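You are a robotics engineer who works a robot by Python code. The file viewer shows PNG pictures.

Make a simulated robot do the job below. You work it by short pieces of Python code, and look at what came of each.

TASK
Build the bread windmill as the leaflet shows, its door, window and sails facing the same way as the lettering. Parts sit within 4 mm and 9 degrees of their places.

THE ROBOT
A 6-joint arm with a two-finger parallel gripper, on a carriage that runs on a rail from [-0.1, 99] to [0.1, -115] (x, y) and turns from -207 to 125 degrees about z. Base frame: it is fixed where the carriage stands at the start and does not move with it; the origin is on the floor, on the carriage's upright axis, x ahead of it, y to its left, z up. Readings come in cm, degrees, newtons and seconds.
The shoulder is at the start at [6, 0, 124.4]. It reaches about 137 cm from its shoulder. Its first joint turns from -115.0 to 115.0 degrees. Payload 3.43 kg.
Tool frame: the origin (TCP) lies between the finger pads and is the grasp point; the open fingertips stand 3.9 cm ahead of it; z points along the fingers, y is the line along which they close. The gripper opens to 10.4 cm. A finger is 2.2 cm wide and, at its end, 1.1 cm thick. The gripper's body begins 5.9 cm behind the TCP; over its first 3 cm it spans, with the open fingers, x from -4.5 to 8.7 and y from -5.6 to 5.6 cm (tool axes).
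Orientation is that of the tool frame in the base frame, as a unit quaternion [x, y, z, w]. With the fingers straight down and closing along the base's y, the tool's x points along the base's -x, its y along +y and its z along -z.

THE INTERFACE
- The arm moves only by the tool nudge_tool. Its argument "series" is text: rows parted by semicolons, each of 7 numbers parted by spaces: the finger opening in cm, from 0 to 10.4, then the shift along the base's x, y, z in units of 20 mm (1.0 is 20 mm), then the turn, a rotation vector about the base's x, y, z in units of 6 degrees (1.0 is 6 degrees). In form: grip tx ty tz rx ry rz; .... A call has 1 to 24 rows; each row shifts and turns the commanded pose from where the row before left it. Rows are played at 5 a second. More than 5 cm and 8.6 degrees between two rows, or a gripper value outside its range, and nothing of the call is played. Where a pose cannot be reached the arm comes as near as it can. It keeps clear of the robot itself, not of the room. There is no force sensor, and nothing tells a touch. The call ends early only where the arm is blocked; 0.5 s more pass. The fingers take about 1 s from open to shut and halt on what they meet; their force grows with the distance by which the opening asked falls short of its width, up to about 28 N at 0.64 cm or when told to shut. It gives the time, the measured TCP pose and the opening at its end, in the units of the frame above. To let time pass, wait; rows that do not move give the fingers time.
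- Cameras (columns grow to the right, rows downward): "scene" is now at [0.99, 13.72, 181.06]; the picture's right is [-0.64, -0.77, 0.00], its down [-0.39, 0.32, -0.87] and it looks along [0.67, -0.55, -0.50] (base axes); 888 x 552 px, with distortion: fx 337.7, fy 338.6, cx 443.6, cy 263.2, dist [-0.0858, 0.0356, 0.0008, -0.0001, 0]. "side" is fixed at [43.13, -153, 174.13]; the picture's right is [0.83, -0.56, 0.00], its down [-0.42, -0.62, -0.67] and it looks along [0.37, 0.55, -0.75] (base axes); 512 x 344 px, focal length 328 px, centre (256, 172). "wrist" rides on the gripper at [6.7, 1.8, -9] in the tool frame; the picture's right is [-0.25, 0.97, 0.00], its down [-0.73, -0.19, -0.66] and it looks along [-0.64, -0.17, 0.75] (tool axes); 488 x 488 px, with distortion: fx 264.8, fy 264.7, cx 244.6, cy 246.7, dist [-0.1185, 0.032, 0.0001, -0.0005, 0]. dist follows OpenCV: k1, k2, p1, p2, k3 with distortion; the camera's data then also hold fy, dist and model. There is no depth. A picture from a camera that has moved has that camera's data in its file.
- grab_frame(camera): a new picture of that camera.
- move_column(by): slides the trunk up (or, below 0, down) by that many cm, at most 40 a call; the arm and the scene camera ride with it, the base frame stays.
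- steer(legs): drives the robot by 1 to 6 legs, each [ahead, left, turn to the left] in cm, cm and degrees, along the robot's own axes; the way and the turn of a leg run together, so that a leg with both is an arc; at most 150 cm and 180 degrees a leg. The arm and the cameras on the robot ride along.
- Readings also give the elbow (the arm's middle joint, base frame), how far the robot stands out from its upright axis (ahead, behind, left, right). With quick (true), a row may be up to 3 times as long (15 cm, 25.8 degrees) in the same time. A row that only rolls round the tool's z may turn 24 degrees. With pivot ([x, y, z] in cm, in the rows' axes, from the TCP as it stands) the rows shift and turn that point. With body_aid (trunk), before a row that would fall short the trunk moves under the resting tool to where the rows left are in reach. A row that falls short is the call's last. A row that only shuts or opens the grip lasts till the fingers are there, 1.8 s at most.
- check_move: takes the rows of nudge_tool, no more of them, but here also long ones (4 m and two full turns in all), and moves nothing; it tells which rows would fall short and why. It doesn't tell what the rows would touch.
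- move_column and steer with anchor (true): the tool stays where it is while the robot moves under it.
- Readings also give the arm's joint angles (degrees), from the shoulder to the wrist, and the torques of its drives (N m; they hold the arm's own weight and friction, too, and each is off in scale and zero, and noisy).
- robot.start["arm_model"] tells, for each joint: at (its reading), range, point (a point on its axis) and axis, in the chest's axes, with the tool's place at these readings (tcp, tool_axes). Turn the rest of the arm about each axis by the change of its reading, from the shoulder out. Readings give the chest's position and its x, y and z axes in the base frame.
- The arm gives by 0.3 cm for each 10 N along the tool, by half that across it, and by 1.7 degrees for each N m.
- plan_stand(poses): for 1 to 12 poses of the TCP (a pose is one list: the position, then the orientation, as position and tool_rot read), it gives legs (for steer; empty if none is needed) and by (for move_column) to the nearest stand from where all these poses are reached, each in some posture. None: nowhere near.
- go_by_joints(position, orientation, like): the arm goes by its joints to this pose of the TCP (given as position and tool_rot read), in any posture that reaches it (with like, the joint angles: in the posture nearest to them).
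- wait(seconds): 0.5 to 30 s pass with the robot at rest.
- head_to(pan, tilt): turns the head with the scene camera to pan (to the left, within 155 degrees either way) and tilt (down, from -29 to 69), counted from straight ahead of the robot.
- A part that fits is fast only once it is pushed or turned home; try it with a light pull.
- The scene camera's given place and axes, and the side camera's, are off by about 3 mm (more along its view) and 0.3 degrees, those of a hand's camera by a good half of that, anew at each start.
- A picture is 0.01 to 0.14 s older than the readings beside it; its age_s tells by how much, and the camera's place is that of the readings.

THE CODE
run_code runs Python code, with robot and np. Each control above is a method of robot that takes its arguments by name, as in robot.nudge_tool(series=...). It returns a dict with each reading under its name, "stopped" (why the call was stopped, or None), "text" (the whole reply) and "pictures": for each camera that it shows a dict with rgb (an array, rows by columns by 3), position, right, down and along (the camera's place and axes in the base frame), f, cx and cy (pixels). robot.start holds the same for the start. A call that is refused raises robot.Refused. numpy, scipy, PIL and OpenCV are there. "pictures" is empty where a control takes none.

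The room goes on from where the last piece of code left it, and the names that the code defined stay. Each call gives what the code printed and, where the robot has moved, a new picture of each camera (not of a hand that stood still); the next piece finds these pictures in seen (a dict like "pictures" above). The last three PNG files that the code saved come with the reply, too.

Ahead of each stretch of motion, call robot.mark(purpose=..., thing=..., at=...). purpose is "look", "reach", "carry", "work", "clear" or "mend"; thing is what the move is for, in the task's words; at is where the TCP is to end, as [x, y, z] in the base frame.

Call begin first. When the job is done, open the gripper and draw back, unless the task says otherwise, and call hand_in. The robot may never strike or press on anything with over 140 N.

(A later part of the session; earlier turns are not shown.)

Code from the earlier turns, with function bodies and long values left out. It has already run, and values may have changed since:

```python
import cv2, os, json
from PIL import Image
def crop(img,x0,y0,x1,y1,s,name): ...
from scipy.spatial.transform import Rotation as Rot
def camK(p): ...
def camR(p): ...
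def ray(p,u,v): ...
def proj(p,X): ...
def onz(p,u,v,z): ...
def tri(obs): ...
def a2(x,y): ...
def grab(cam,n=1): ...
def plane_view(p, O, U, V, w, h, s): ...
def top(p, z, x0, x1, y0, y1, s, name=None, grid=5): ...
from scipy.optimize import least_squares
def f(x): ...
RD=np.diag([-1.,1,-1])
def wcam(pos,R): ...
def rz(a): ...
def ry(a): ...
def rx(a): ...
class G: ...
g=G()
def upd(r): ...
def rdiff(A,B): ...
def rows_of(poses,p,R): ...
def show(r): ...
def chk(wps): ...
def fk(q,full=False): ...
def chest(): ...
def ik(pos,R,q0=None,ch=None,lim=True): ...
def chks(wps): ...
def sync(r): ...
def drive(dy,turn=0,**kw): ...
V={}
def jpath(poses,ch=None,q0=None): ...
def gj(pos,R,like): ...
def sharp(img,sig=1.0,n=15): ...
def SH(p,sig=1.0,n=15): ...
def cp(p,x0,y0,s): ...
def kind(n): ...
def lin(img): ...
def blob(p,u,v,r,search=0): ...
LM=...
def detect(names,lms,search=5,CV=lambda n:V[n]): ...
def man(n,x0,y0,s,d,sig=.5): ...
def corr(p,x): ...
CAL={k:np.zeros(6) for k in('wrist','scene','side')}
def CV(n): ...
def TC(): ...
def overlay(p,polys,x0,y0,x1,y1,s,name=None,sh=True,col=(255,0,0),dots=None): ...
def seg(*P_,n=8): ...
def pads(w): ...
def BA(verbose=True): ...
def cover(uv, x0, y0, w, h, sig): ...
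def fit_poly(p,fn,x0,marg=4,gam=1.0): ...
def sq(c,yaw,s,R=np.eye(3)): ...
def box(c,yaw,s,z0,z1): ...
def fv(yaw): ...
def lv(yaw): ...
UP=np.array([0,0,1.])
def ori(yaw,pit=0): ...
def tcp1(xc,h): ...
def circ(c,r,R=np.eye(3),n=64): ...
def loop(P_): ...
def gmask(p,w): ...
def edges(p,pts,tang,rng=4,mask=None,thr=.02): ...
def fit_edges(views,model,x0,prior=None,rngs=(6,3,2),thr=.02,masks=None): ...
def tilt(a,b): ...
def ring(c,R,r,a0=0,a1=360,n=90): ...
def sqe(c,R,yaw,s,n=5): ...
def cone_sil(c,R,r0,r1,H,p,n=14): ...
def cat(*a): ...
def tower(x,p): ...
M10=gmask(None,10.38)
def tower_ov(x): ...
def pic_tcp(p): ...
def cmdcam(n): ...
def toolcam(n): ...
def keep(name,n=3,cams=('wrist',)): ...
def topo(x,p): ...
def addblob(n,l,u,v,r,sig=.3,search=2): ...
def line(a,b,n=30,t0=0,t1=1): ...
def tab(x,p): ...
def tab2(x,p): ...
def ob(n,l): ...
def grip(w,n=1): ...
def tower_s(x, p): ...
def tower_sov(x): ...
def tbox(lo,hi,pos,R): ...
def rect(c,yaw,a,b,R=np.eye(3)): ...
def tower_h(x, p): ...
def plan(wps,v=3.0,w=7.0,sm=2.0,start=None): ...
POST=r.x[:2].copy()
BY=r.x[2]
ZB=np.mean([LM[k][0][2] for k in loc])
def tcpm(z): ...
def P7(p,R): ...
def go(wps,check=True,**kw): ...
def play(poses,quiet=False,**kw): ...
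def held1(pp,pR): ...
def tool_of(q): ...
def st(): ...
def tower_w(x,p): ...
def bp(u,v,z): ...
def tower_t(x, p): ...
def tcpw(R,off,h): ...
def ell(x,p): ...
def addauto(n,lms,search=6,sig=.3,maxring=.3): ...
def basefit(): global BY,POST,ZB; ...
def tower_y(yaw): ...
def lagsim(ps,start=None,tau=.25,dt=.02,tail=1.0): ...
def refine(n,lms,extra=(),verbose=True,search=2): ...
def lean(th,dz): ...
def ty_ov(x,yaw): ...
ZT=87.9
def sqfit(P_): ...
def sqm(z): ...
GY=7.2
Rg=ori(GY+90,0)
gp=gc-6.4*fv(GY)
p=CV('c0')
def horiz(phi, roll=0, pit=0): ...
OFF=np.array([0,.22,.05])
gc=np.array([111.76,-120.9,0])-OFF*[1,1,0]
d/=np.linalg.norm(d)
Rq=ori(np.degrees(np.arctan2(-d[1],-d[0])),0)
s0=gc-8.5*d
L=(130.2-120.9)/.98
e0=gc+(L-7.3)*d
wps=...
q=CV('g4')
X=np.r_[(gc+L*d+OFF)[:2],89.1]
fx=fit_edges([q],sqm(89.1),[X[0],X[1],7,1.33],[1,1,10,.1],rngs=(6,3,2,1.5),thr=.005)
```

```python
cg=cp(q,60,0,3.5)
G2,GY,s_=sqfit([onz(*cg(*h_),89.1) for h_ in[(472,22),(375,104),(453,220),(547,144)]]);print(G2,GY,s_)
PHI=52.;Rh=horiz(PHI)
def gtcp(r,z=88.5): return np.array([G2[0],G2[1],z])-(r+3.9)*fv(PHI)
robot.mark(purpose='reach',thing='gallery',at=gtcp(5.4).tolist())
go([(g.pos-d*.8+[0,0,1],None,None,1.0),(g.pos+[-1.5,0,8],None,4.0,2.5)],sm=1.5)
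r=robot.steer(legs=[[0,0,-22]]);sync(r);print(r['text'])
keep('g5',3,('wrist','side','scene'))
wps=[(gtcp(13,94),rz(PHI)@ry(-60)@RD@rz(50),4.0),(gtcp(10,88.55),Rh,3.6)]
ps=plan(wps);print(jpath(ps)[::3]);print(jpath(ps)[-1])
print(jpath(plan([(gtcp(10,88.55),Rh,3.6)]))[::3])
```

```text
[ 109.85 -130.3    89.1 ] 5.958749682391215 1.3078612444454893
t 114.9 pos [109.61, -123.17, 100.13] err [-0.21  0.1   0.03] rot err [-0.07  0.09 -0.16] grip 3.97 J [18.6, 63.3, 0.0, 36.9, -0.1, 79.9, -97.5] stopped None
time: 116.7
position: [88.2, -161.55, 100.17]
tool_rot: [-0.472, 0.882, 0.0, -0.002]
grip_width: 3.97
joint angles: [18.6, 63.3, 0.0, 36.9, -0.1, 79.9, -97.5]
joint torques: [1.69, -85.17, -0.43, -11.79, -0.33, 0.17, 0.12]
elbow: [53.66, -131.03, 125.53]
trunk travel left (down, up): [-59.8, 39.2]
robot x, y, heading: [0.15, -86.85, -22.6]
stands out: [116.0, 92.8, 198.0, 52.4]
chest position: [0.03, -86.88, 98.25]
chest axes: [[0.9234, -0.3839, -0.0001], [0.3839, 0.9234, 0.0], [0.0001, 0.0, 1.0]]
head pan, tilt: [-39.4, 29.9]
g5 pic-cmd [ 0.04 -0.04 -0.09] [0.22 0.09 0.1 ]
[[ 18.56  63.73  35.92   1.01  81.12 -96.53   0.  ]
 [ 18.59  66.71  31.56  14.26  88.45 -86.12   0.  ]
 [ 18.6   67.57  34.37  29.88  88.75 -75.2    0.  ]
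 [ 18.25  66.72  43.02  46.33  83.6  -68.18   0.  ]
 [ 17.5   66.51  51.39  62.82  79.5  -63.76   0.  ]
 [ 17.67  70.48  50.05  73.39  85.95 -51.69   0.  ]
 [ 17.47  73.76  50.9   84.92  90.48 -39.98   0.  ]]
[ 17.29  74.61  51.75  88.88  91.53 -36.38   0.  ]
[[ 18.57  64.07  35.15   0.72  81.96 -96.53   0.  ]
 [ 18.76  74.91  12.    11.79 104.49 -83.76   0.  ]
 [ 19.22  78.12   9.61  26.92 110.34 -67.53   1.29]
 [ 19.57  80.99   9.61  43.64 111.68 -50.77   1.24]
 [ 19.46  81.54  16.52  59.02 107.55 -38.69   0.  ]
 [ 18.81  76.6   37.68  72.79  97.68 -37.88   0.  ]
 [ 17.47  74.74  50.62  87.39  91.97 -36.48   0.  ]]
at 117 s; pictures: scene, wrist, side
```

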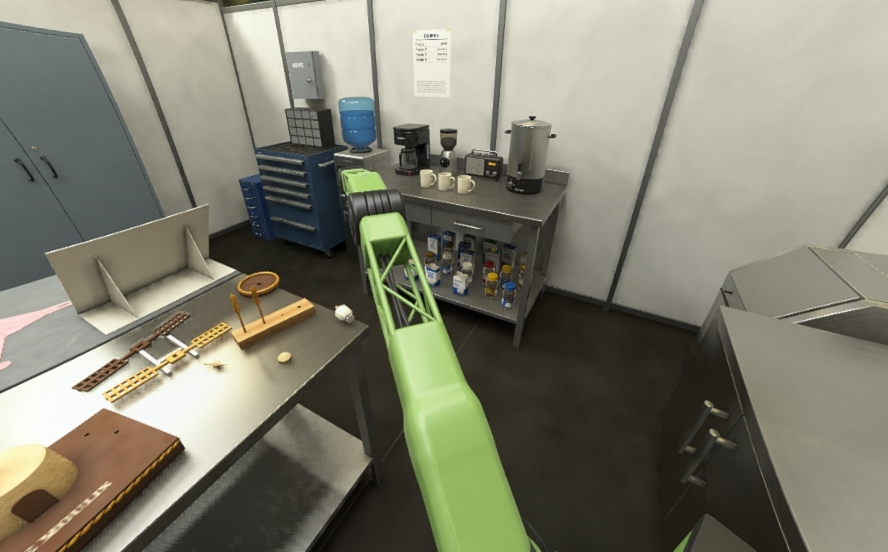

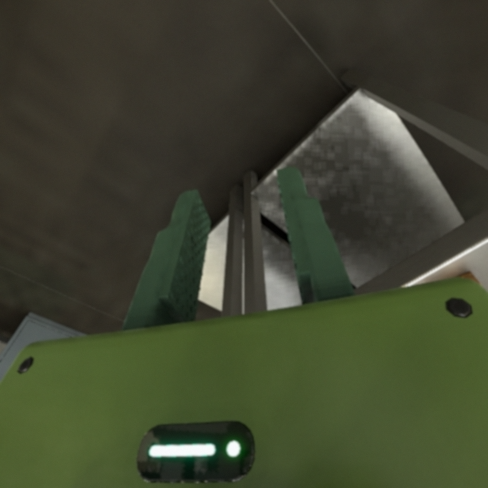

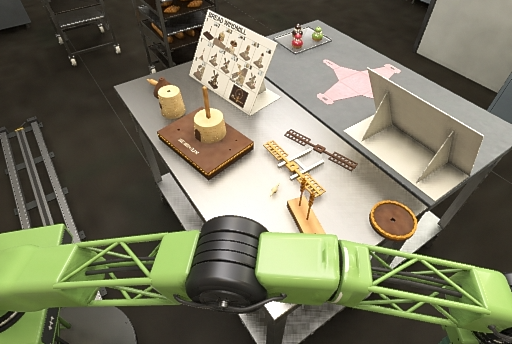

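```python
def fkw(q,ch=None):
    c,C=ch if ch else chest();p,R=fk(q);return c+C@p,C@R
def jwps(pos,R,like=None,n=10,grip=None,v=3.5):
    q0,_=ik(g.pos,g.R);q1,e=ik(pos,R,like if like is not None else q0)
    assert e<.05,(q1,e)
    out=[]
    for t in np.linspace(0,1,n+1)[1:]:
        p,Q=fkw(q0+(q1-q0)*t);out.append((p,Q,g.grip+(grip-g.grip)*t if grip is not None else None,v))
    out[-1]=(np.array(pos,float),R,out[-1][2],v);return out
def handpts(w):
    P_=[[x,s*(w/2+y),z] for s in(-1,1) for x in(-1.1,1.1) for y,z in((0,3.9),(1.1,3.9),(0,2.5),(1.1,2.5),(1.6,1),(0,0),(1.7,-2),(1.8,-5.9))]
    P_+=[[x,y,z] for x in(-2.3,2.3) for y in(-5.6,-2.8,0,2.8,5.6) for z in(-5.9,-8.5,-11)]
    P_+=[[-4.5,y,z] for y in(-2,0,2) for z in(-6.5,-9,-11)]
    P_+=[[x,y,z] for x in(5,8.7) for y in(0,3.6) for z in(-7.3,-11.5)]
    P_+=[[r_*np.cos(a),r_*np.sin(a),z] for a in np.linspace(0,2*np.pi,12,endpoint=False) for z,r_ in((-12,4),(-15,4.2),(-18,6),(-21.5,6.5),(-25,6))]
    return np.array(P_,float)
def sd_box(P_,lo,hi,c=(0,0,0),yaw=0):
    Q=(P_-np.array(c))@rz(yaw);d=np.maximum(np.array(lo)-Q,Q-np.array(hi));return np.linalg.norm(np.maximum(d,0),axis=1)+np.minimum(d.max(1),0)
def sd_cyl(P_,c,r_,z0,z1):
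    d=np.c_[np.hypot(P_[:,0]-c[0],P_[:,1]-c[1])-r_,np.maximum(z0-P_[:,2],P_[:,2]-z1)];return np.linalg.norm(np.maximum(d,0),axis=1)+np.minimum(d.max(1),0)
OBST={'table':lambda P_:sd_box(P_,[62.6,-133.05,83],[124.3,-8,ZT]),
 'base':lambda P_:sd_box(P_,[-14.7,-15.2,ZT],[7.7,15.2,ZB],[*POST,0],BY),
 'post':lambda P_:sd_box(P_,[-.6,-.6,ZB],[.6,.6,112.15],[*POST,0],BY),
 't1':lambda P_:sd_cyl(P_,POST,5.6,ZB,99.1),
 't2':lambda P_:sd_cyl(P_,LM['t2'][0],5,ZT,97.9),
 'ears':lambda P_:np.minimum(sd_cyl(P_,[88.7,-110.8],1,ZT,103.5),sd_cyl(P_,[87.2,-116.1],1,ZT,103.5)),
 'holder':lambda P_:sd_box(P_,[-3,-12,ZT],[3,12,90.9],[86.6,-118.7,0],-14.7),
 'sack':lambda P_:sd_box(P_,[67,-134,ZT],[76,-129,92.8]),
 'leaflet':lambda P_:np.maximum(sd_box(P_,[0,-1,ZT],[20,44,115],[102,-61,0],10.2),-((P_-[102,-61,ZT])@(np.cos(np.radians(30))*fv(10.2)-.5*UP))),
 'gallery':lambda P_:sd_cyl(P_,G2,6.9,ZT,90)}
def clear(wps,held=None,skip=(),**pk):
    ps=plan(wps,**pk);sim=lagsim(ps,dt=.05);ws=np.interp([s[0]-.1 for s in sim],np.arange(len(ps)+1)*.2,[g.grip]+[a[2] for a in ps]);out={}
    for (t,p,R),w in zip(sim,ws):
        H=handpts(max(w,0));H=p+(np.vstack([H,held]) if held is not None else H)@R.T
        for k,f in OBST.items():
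            if k in skip: continue
            m=f(H).min()
            if k not in out or m<out[k][0]: out[k]=(round(float(m),2),round(float(t),1))
    print(len(ps),'rows; clearance',{k:v for k,v in out.items() if v[0]<6})
    return min(v[0] for v in out.values())
wps=jwps(gtcp(10,88.55),Rh,[17,74,0,52,89,91,-36],grip=3.6)
if clear(wps,w=7.5)>1.5:
    go(wps,w=7.5);st()
    keep('g6',4,('wrist','side','scene'))
    q=CV('g6');overlay(q,[circ([*G2[:2],z],r_) for z,r_ in((87.9,6.9),(89.1,6.9),(90.03,6.8))],60,0,420,340,3.5,'a.png')
```

```text
19 rows; clearance {'table': (4.46, 4.8), 'gallery': (3.18, 4.4)}
t 121.0 pos [101.23, -141.18, 88.62] err [-0.06  0.08  0.07] rot err [-0.41  0.06 -0.05] grip 3.68 J [17.3, 74.5, 0.0, 51.9, 88.7, 91.4, -36.5] stopped None
tq [2.01, -87.77, 0.07, -10.16, 0.57, 0.95, 0.17]
g6 pic-cmd [-0.02  0.13  0.01] [-0.15 -0.05  0.  ]
at 121 s; pictures: scene, wrist, side, a.png
```

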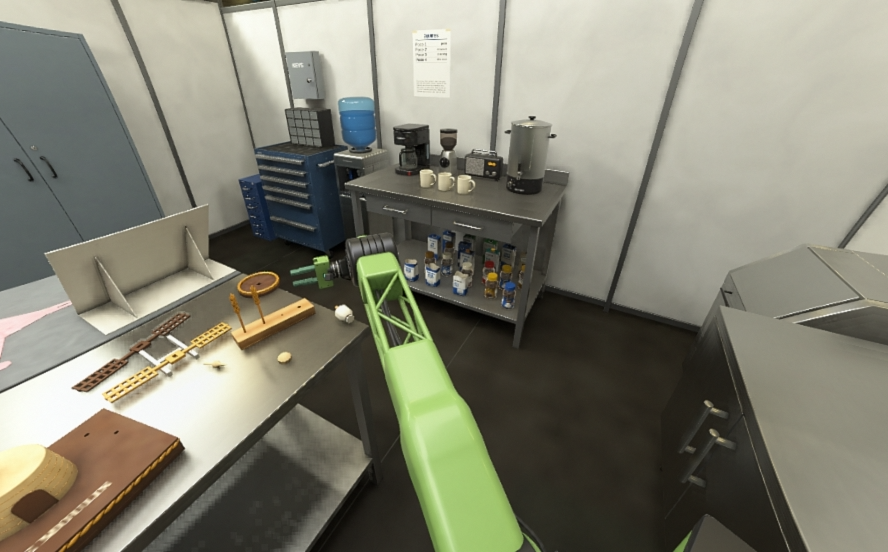

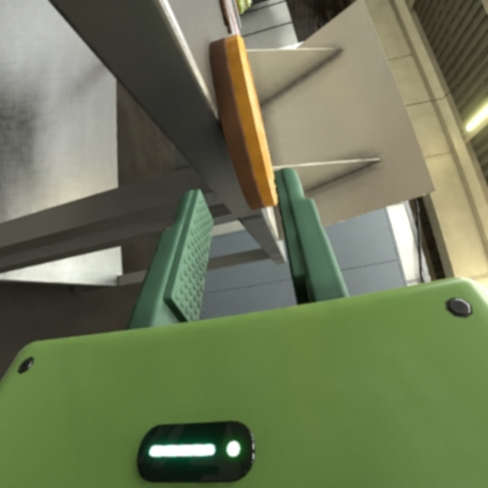

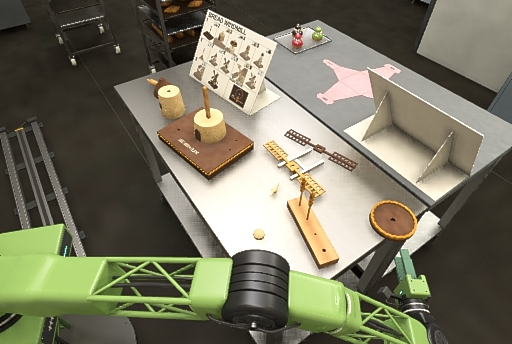

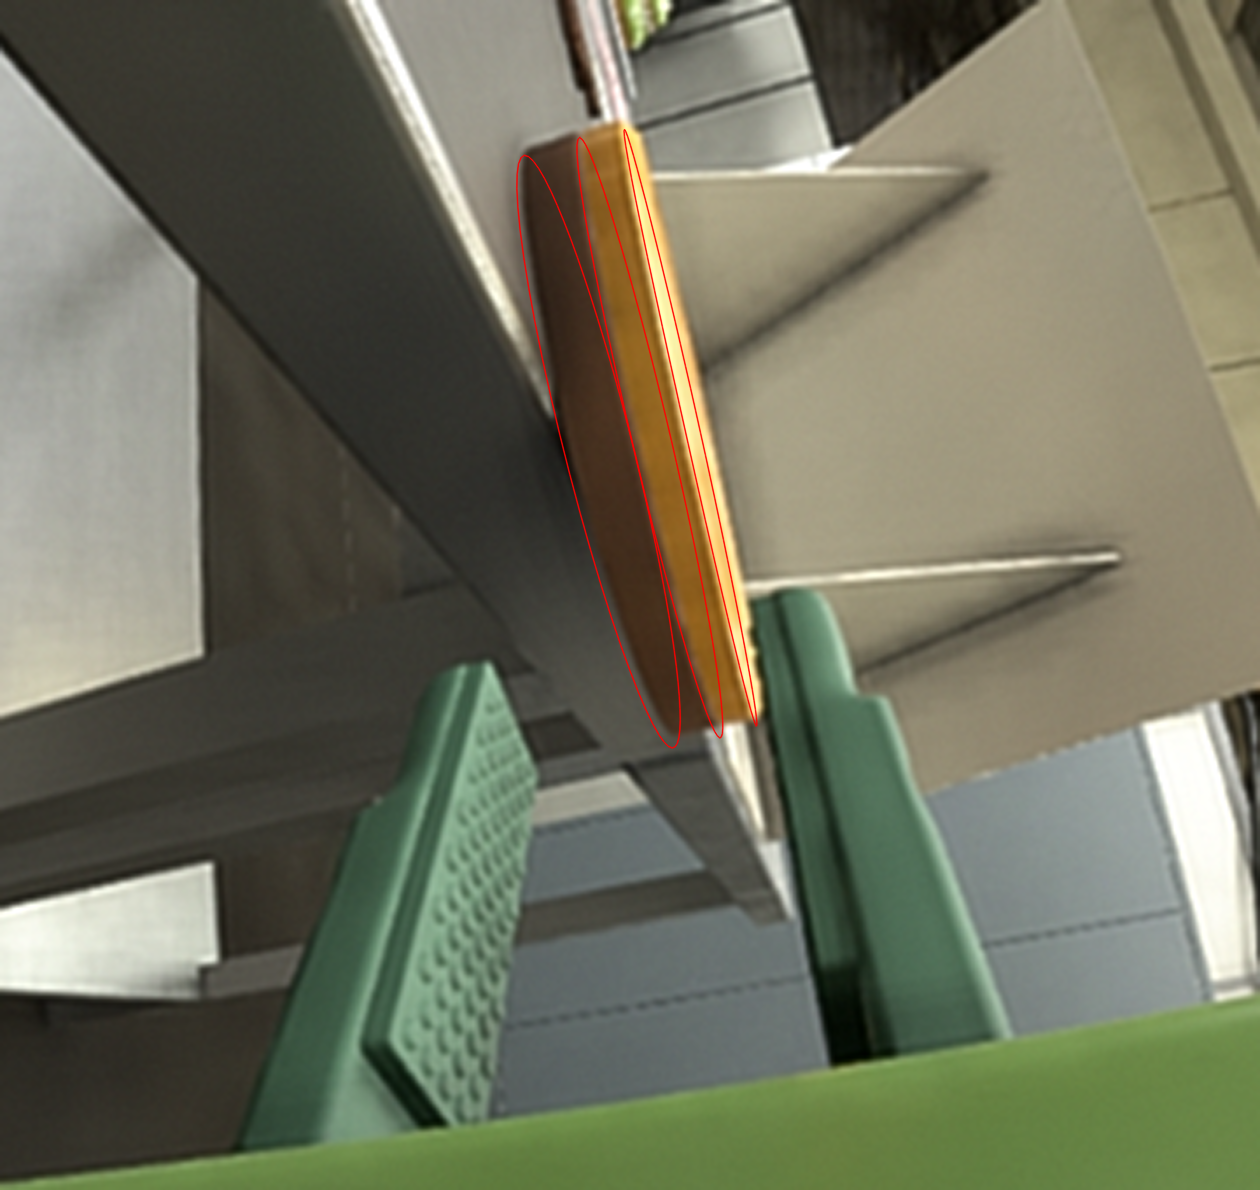

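```python
OFF=np.array([-.04,.1,.04])
go([(gtcp(7.5,88.5)-OFF,Rh,3.6,1.0),(gtcp(5.45,88.5)-OFF,Rh,3.6,.6)],sm=1);st()
keep('g7',3)
grip(.5,3);st()
keep('g8',3);GPg=(g.pos.copy(),g.R.copy())
robot.mark(purpose='carry',thing='gallery',at=[76.5,-74,99.8])
go([(g.pos+[0,0,2.5],None,None,.6)],sm=1.5);st()
keep('g9',4,('wrist','side','scene'))
Image.fromarray(np.hstack([overlay(CV(n),[],170,0,330,250,3.2) for n in('g7','g8','g9')])).save('a.png')
```

```text
t 122.7 pos [104.19, -137.84, 88.45] err [ 0.06 -0.07 -0.01] rot err [-0.41  0.06 -0.05] grip 3.68 J [14.9, 74.8, 0.0, 51.5, 90.1, 89.4, -36.4] stopped None
tq [2.21, -87.87, -0.73, -10.24, 0.54, 0.75, -0.11]
g7 pic-cmd [ 0.12 -0.03 -0.15] [-0.18  0.16  0.06]
t 124.7 pos [104.15, -137.8, 88.47] err [ 0.02 -0.03  0.01] rot err [-0.15  0.05 -0.15] grip 0.56 J [14.9, 74.7, 0.0, 51.7, 90.2, 89.5, -36.5] stopped None
tq [1.51, -86.78, -0.39, -10.57, 0.57, 0.87, 0.11]
g8 pic-cmd [-0.01 -0.03 -0.01] [-0.01 -0.1  -0.05]
t 126.7 pos [104.11, -137.79, 90.89] err [-0.02 -0.02 -0.07] rot err [-0.15  0.05 -0.15] grip 0.56 J [14.9, 73.2, 0.0, 52.3, 90.2, 89.5, -35.6] stopped None
tq [2.23, -87.24, -0.03, -10.11, 0.72, 0.98, 0.03]
g9 pic-cmd [-0.01  0.06 -0.04] [-0.01 -0.11 -0.09]
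at 128 s; pictures: scene, wrist, side, a.png
```

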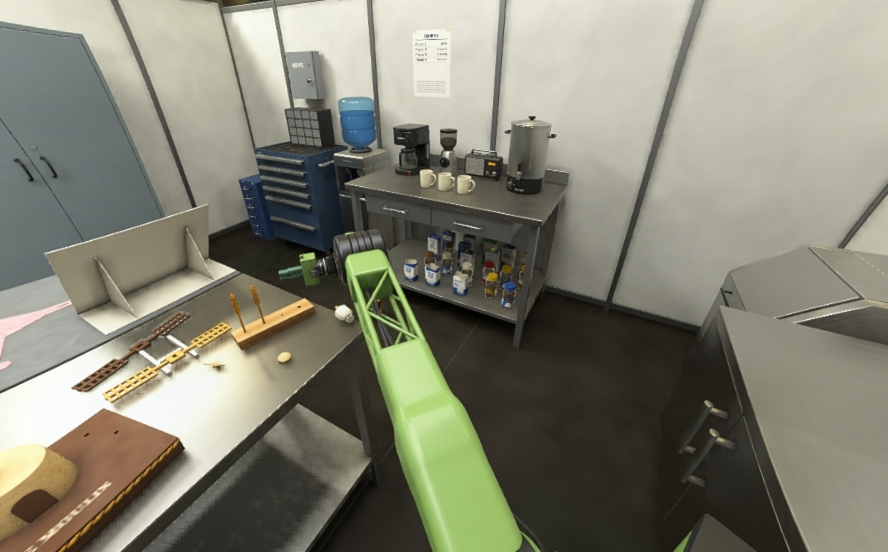

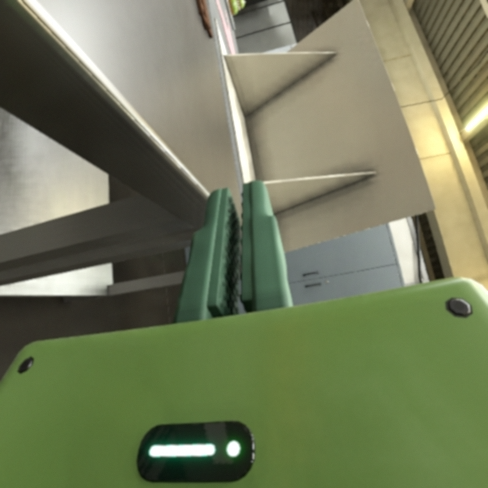

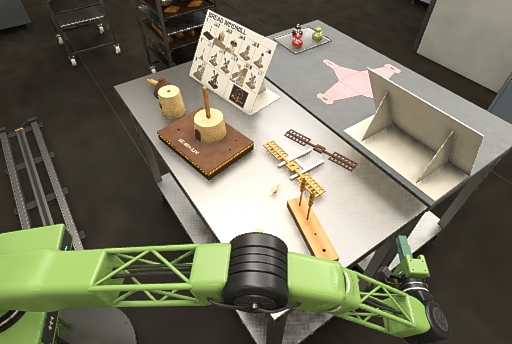

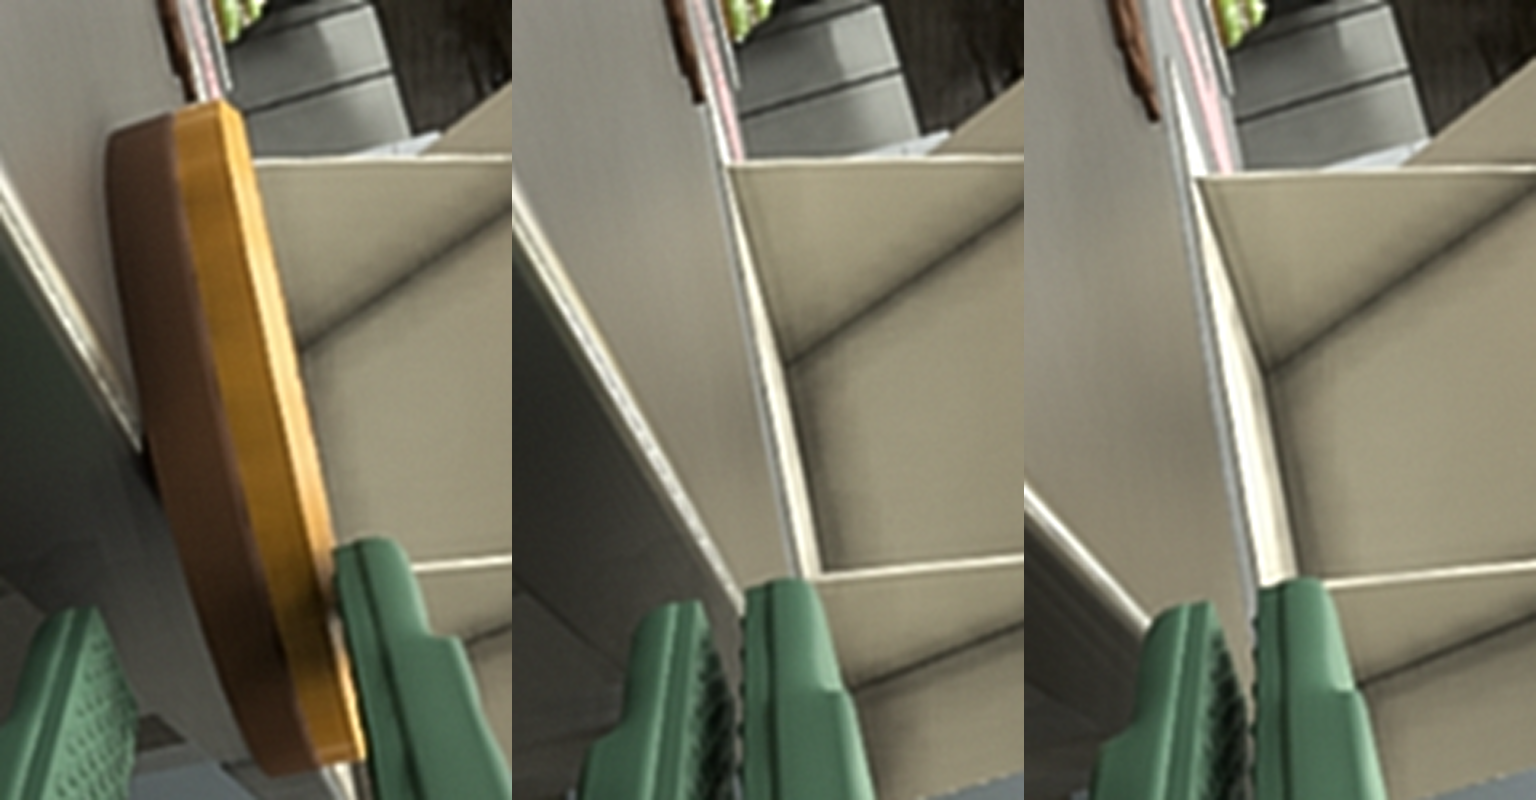

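```python
print(g.last['text'])
s=grab('side',4);c=grab('scene',4)
Image.fromarray(cv2.resize(np.clip((s['rgb']/255.)**.6*255,0,255).astype(np.uint8),None,fx=2.8,fy=2.8,interpolation=cv2.INTER_CUBIC)).save('a.png')
Image.fromarray(cv2.resize(np.clip((c['rgb']/255.)**.6*255,0,255).astype(np.uint8),None,fx=1.7,fy=1.7,interpolation=cv2.INTER_CUBIC)).save('b.png')
d1=np.abs(c['rgb'].astype(int)-V['g6_scene']['rgb']).sum(2);d2=np.abs(s['rgb'].astype(int)-V['g6_side']['rgb']).sum(2)
o=np.zeros((552,1400),np.uint8);o[:,:888]=np.clip(d1*3,0,255);o[:344,888:]=np.clip(d2*3,0,255);Image.fromarray(o).save('c.png')
```

```text
time: 126.7
position: [104.11, -137.79, 90.89]
tool_rot: [0.231, 0.669, 0.667, 0.231]
grip_width: 0.56
joint angles: [14.9, 73.2, 0.0, 52.3, 90.2, 89.5, -35.6]
joint torques: [2.23, -87.24, -0.03, -10.11, 0.72, 0.98, 0.03]
elbow: [58.94, -130.57, 113.82]
joints allow a turn about the tool's z of: [200.0, -130.0]
trunk travel left (down, up): [-59.8, 39.2]
robot x, y, heading: [0.15, -86.85, -22.6]
stands out: [118.2, 92.9, 197.9, 52.4]
chest position: [0.01, -86.88, 98.25]
chest axes: [[0.9232, -0.3842, 0.0001], [0.3842, 0.9232, 0.0], [-0.0001, 0.0, 1.0]]
head pan, tilt: [-39.4, 29.9]
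at 131 s; pictures: a.png, b.png, c.png
```

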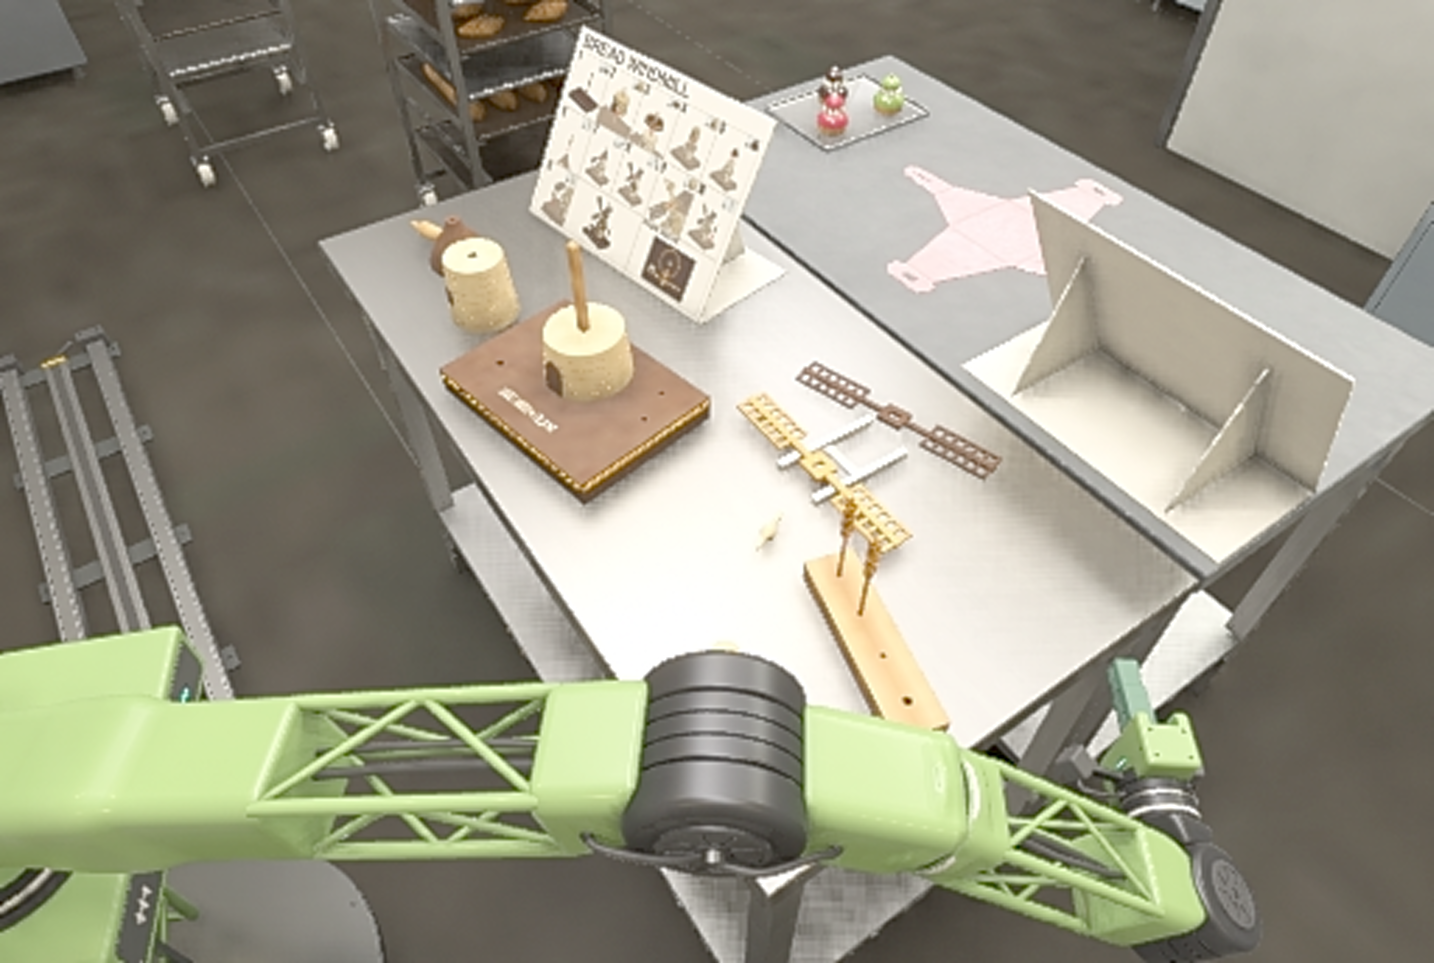

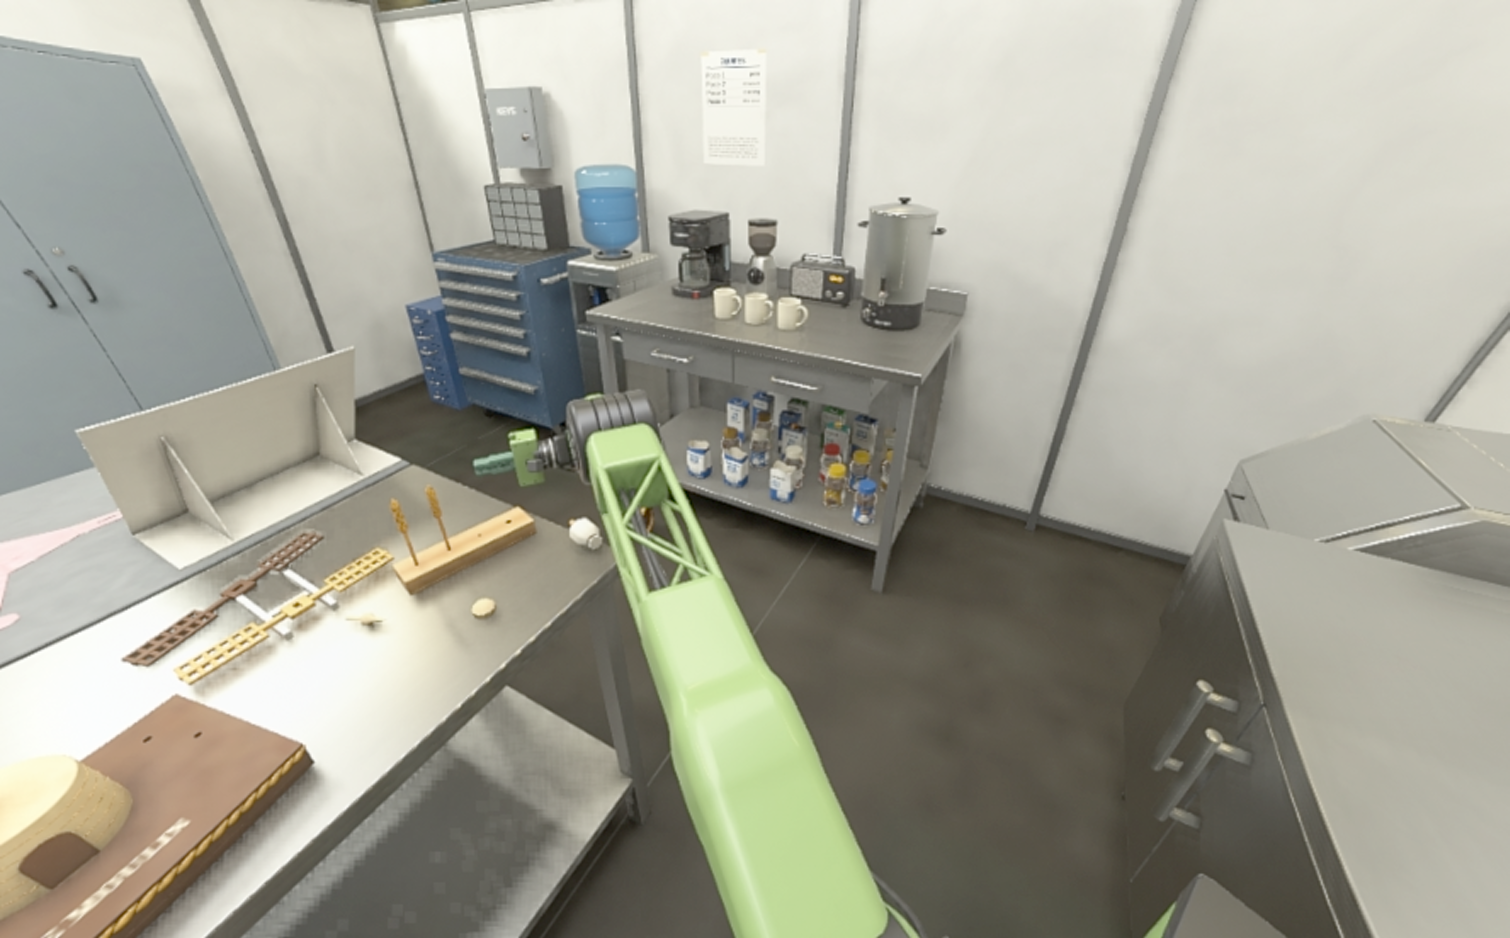

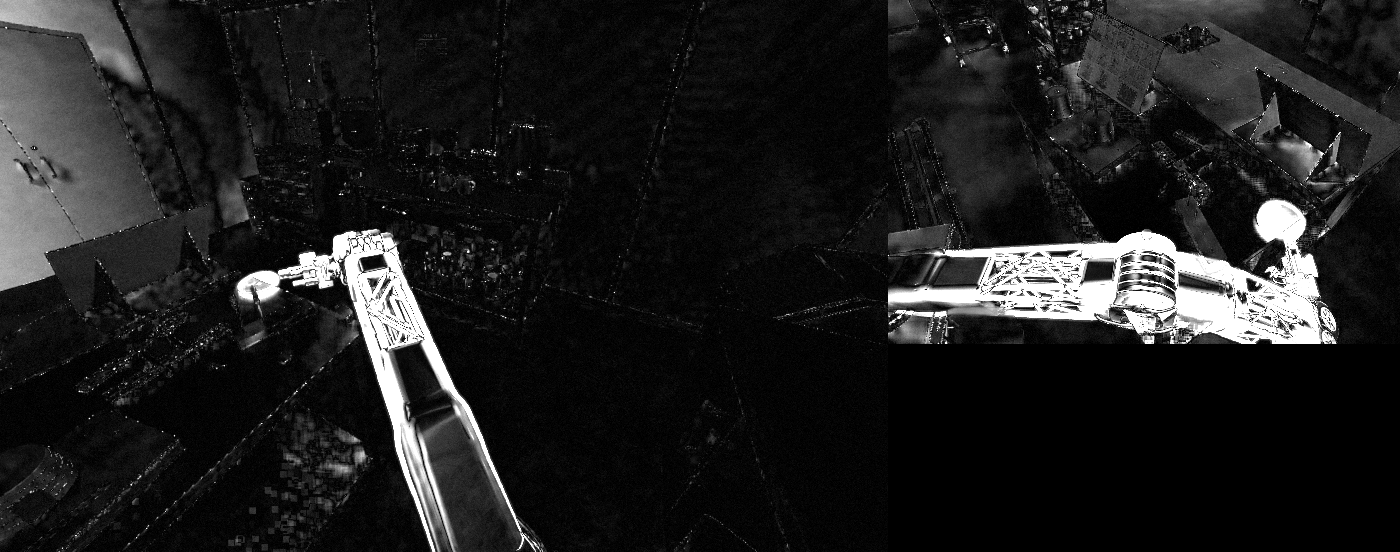

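```python
ims=[overlay(V['g9_scene'],[],340,250,460,370,4,sh=False),overlay(c,[],340,250,460,370,4,sh=False)]
c2=grab('scene',3);ims.append(overlay(c2,[],340,250,460,370,4,sh=False))
Image.fromarray(np.hstack(ims)).save('a.png')
print(onz(corr(c,CAL['scene']),381,306,3))
```

```text
[ 139.05 -228.92    3.  ]
at 131 s; pictures: a.png
```

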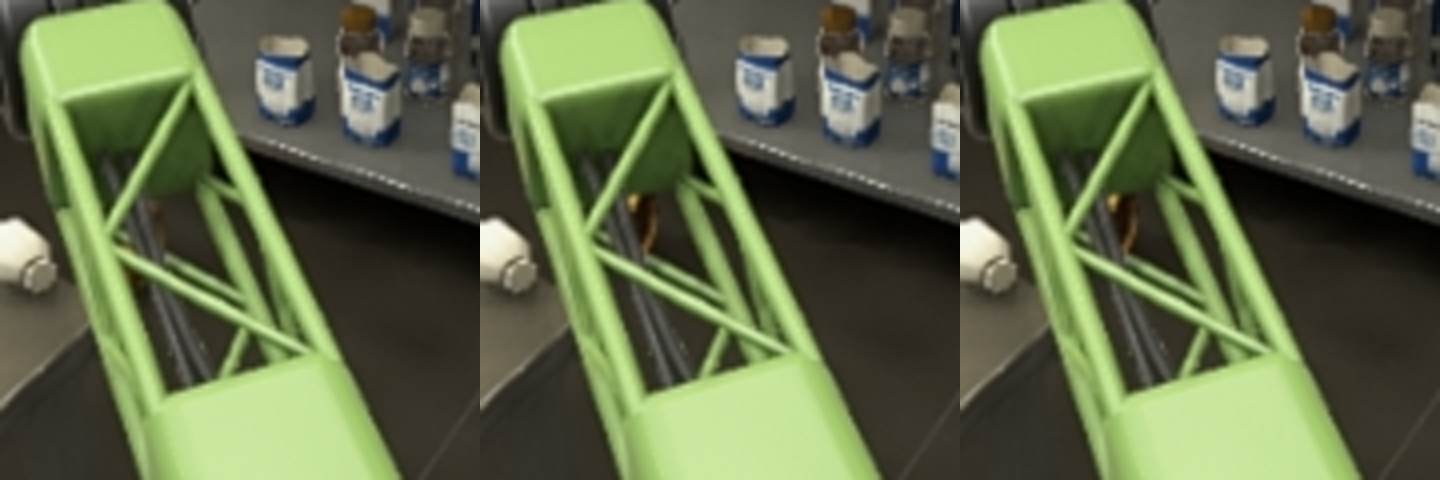

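```python
import inspect
keep('h1',n=4,cams=('wrist','scene','side'))
Image.fromarray(cv2.resize(V['h1_scene']['rgb'],None,fx=1.6,fy=1.6,interpolation=cv2.INTER_CUBIC)).save('a.png')
Image.fromarray(cv2.resize(V['h1_side']['rgb'],None,fx=2.4,fy=2.4,interpolation=cv2.INTER_CUBIC)).save('b.png')
Image.fromarray(cv2.resize(V['h1']['rgb'],None,fx=2,fy=2,interpolation=cv2.INTER_CUBIC)).save('c.png')
print(g.last['text'])
```

```text
h1 pic-cmd [-0.01  0.06 -0.05] [-0.01 -0.1  -0.09]
time: 126.7
position: [104.11, -137.79, 90.89]
tool_rot: [0.231, 0.669, 0.667, 0.231]
grip_width: 0.56
joint angles: [14.9, 73.2, 0.0, 52.3, 90.2, 89.5, -35.6]
joint torques: [2.23, -87.24, -0.03, -10.11, 0.72, 0.98, 0.03]
elbow: [58.94, -130.57, 113.82]
joints allow a turn about the tool's z of: [200.0, -130.0]
trunk travel left (down, up): [-59.8, 39.2]
robot x, y, heading: [0.15, -86.85, -22.6]
stands out: [118.2, 92.9, 197.9, 52.4]
chest position: [0.01, -86.88, 98.25]
chest axes: [[0.9232, -0.3842, 0.0001], [0.3842, 0.9232, 0.0], [-0.0001, 0.0, 1.0]]
head pan, tilt: [-39.4, 29.9]
at 131 s; pictures: a.png, b.png, c.png
```

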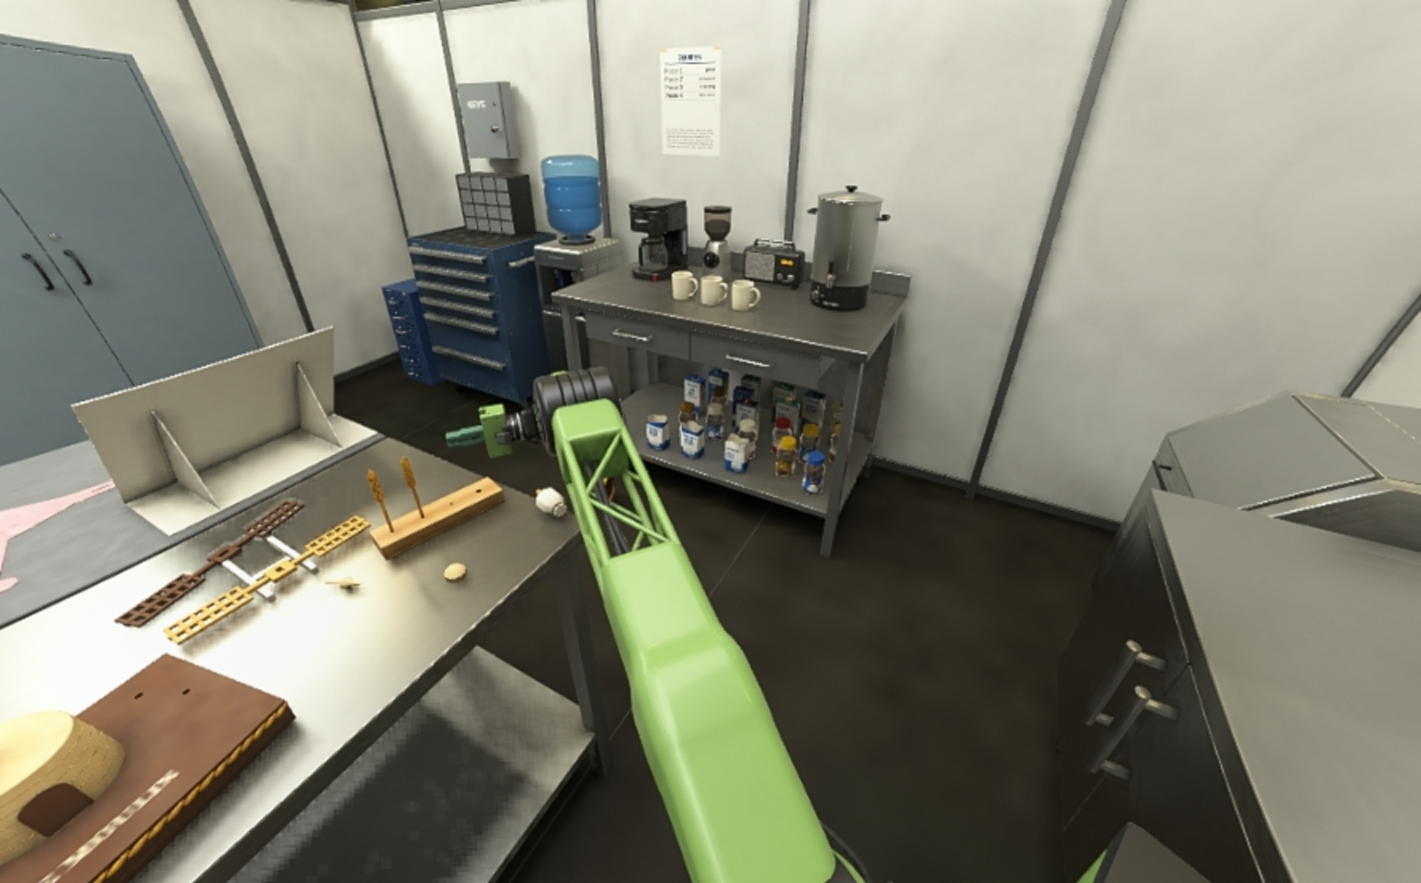

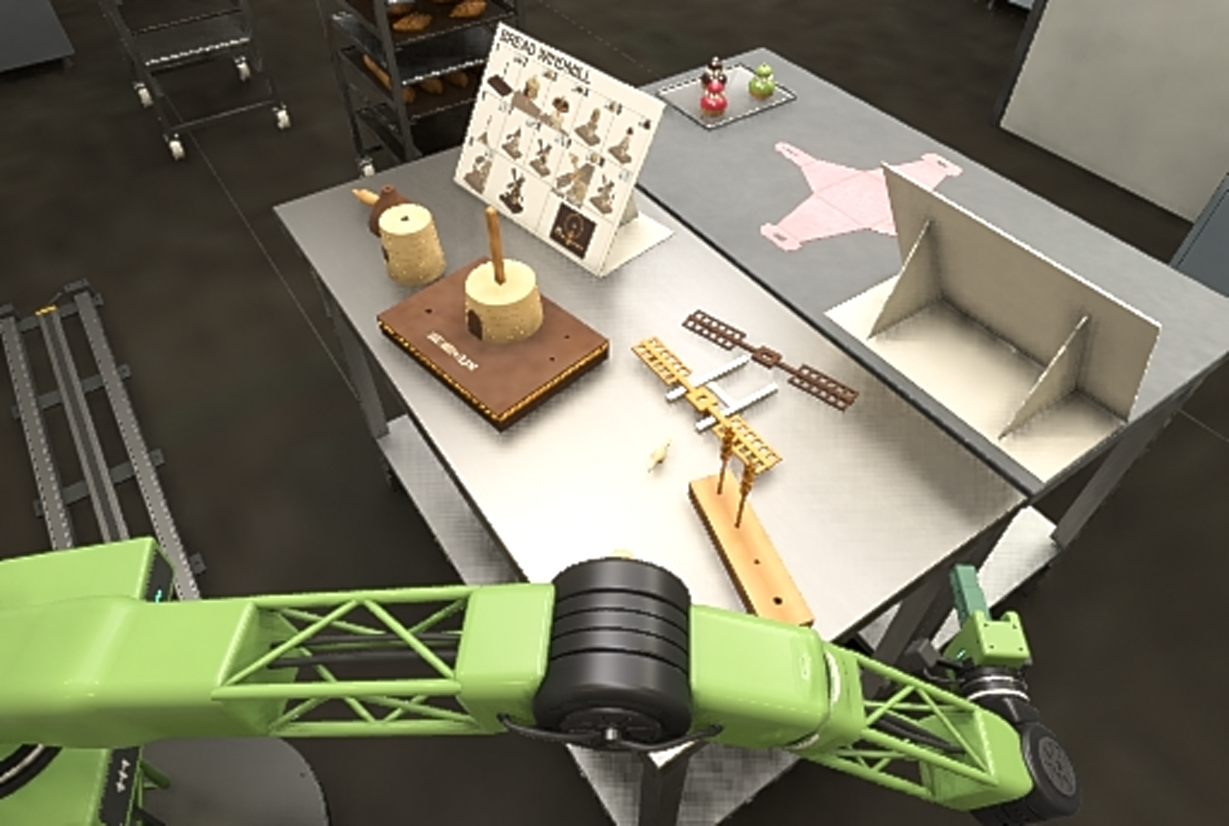

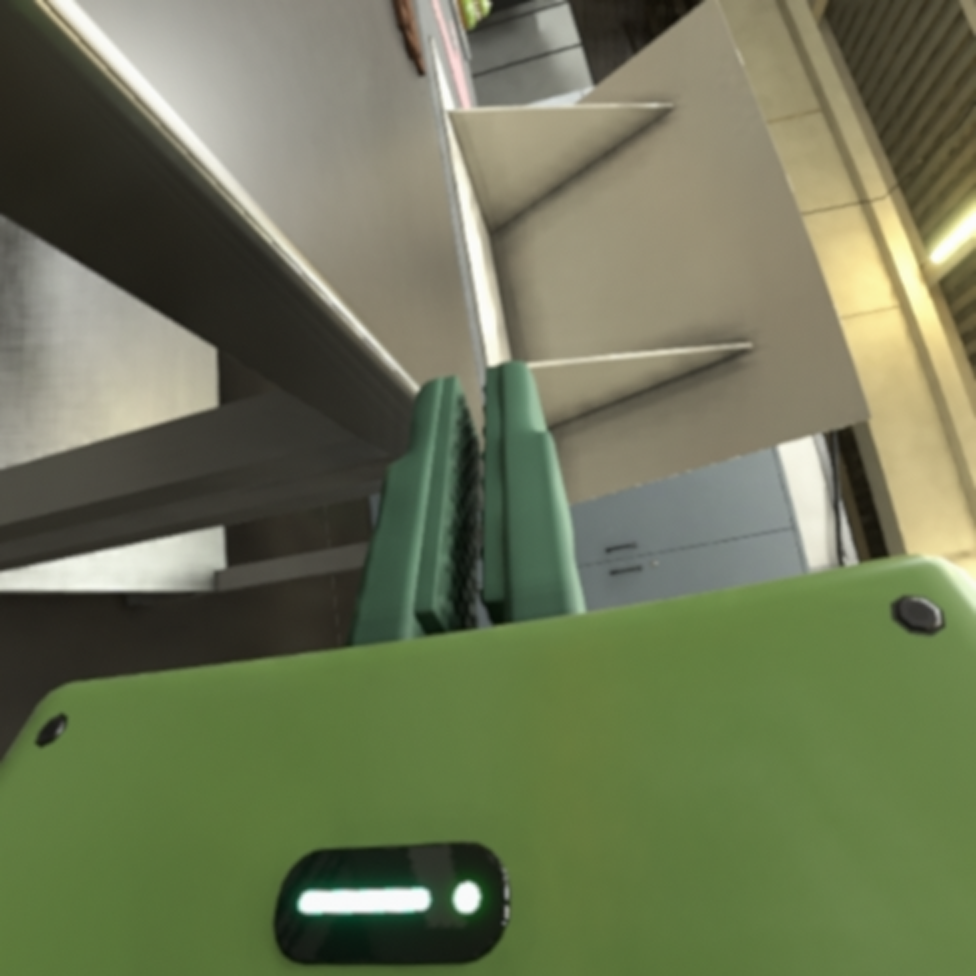

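```python
p=CV('h1_scene')
crop(p['rgb'],350,270,430,350,12,'a.png')
for z in (0.5,3,7,14,20,25):
    print(z,onz(p,(381,306),z))
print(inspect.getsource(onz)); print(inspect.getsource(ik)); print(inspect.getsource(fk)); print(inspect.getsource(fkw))
print(robot.start['arm_model'])
```

```text
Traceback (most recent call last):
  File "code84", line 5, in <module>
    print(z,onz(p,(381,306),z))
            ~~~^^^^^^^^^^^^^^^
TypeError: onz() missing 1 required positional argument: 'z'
at 131 s; pictures: a.png
```

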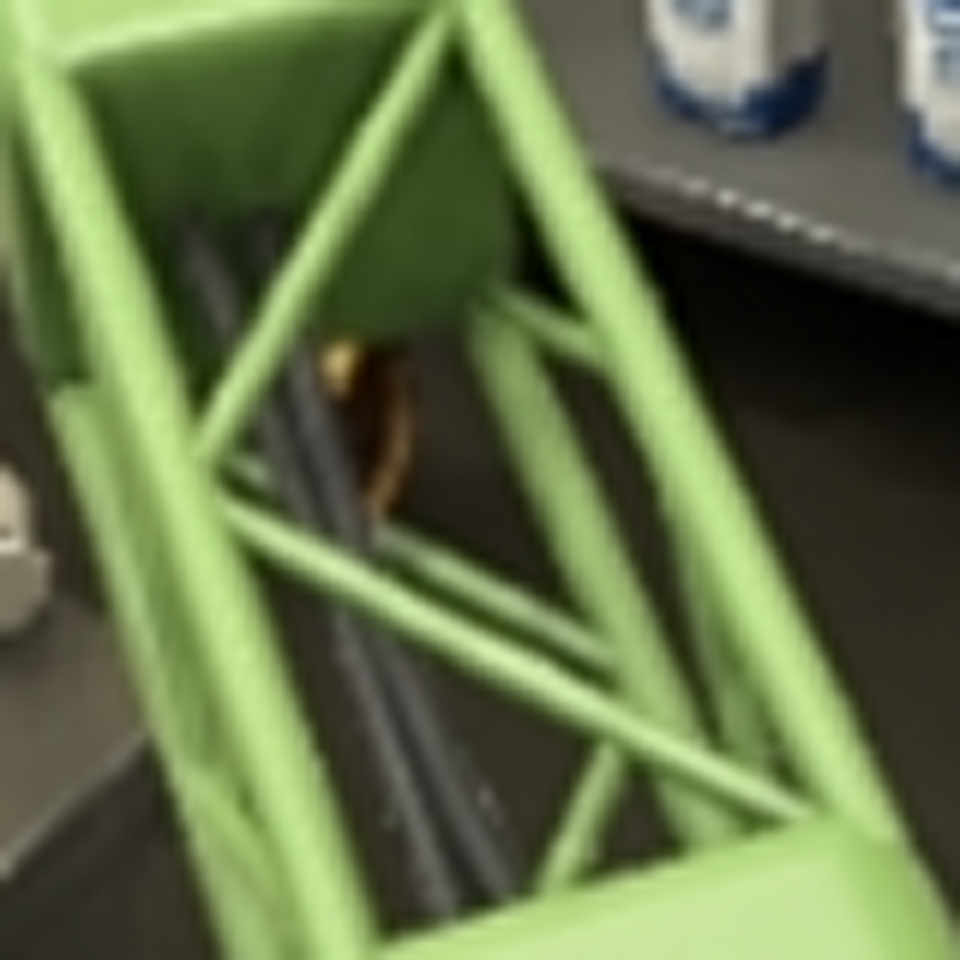

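```python
for z in (0.5,3,7,14,20,25):
    print(z,onz(p,381,306,z))
print('bottom',onz(p,381.5,313.5,0.5))
print(robot.start['arm_model'])
for tgt in [(135,-225,7),(128,-218,7),(120,-210,7)]:
    for R in [horiz(-40,0,20),horiz(-40,0,0)]:
        r=robot.plan_stand(poses=[list(tgt)+list(Rot.from_matrix(R).as_quat())])
        print(tgt,r['text'])
```

```text
0.5 [ 141.24 -231.46    0.5 ]
3 [ 139.05 -228.92    3.  ]
7 [ 135.54 -224.85    7.  ]
14 [ 129.41 -217.73   14.  ]
20 [ 124.16 -211.63   20.  ]
25 [ 119.78 -206.55   25.  ]
bottom [ 135.5  -224.45    0.5 ]
{'at': [-2.04, 29.64, 0.0, 125.86, 0.0, 24.5, 2.04], 'range': [[-112.0, 112.0], [-18.0, 155.0], [0.0, 0.0], [2.0, 147.0], [-164.0, 164.0], [-115.0, 115.0], [-172.0, 172.0]], 'point': [[6.0, 0.0, -10.0], [6.0, 0.0, 0.0], [16.23, 0.36, 17.99], [44.14, 1.36, 57.67], [54.46, 1.73, 46.2], [67.42, 2.19, 17.74], [67.42, 2.19, 10.74]], 'axis': [[0.0, 0.0, -1.0], [-0.0356, 0.9994, 0.0], [0.0, 0.0, 0.0], [-0.0356, 0.9994, 0.0], [0.4144, 0.0148, -0.91], [-0.0356, 0.9994, 0.0], [0.0, 0.0, -1.0]], 'slides': [False, False, False, False, False, False, False], 'tcp': [67.42, 2.19, -3.71], 'tool_axes': [[-1.0, 0.0, 0.0], [0.0, 1.0, 0.0], [0.0, 0.0, -1.0]]}
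(135, -225, 7) legs: None
by: None
(135, -225, 7) legs: None
by: None
(128, -218, 7) legs: None
by: None
(128, -218, 7) legs: None
by: None
(120, -210, 7) legs: None
by: None
(120, -210, 7) legs: None
by: None
at 131 s; pictures: scene, wrist, side
```

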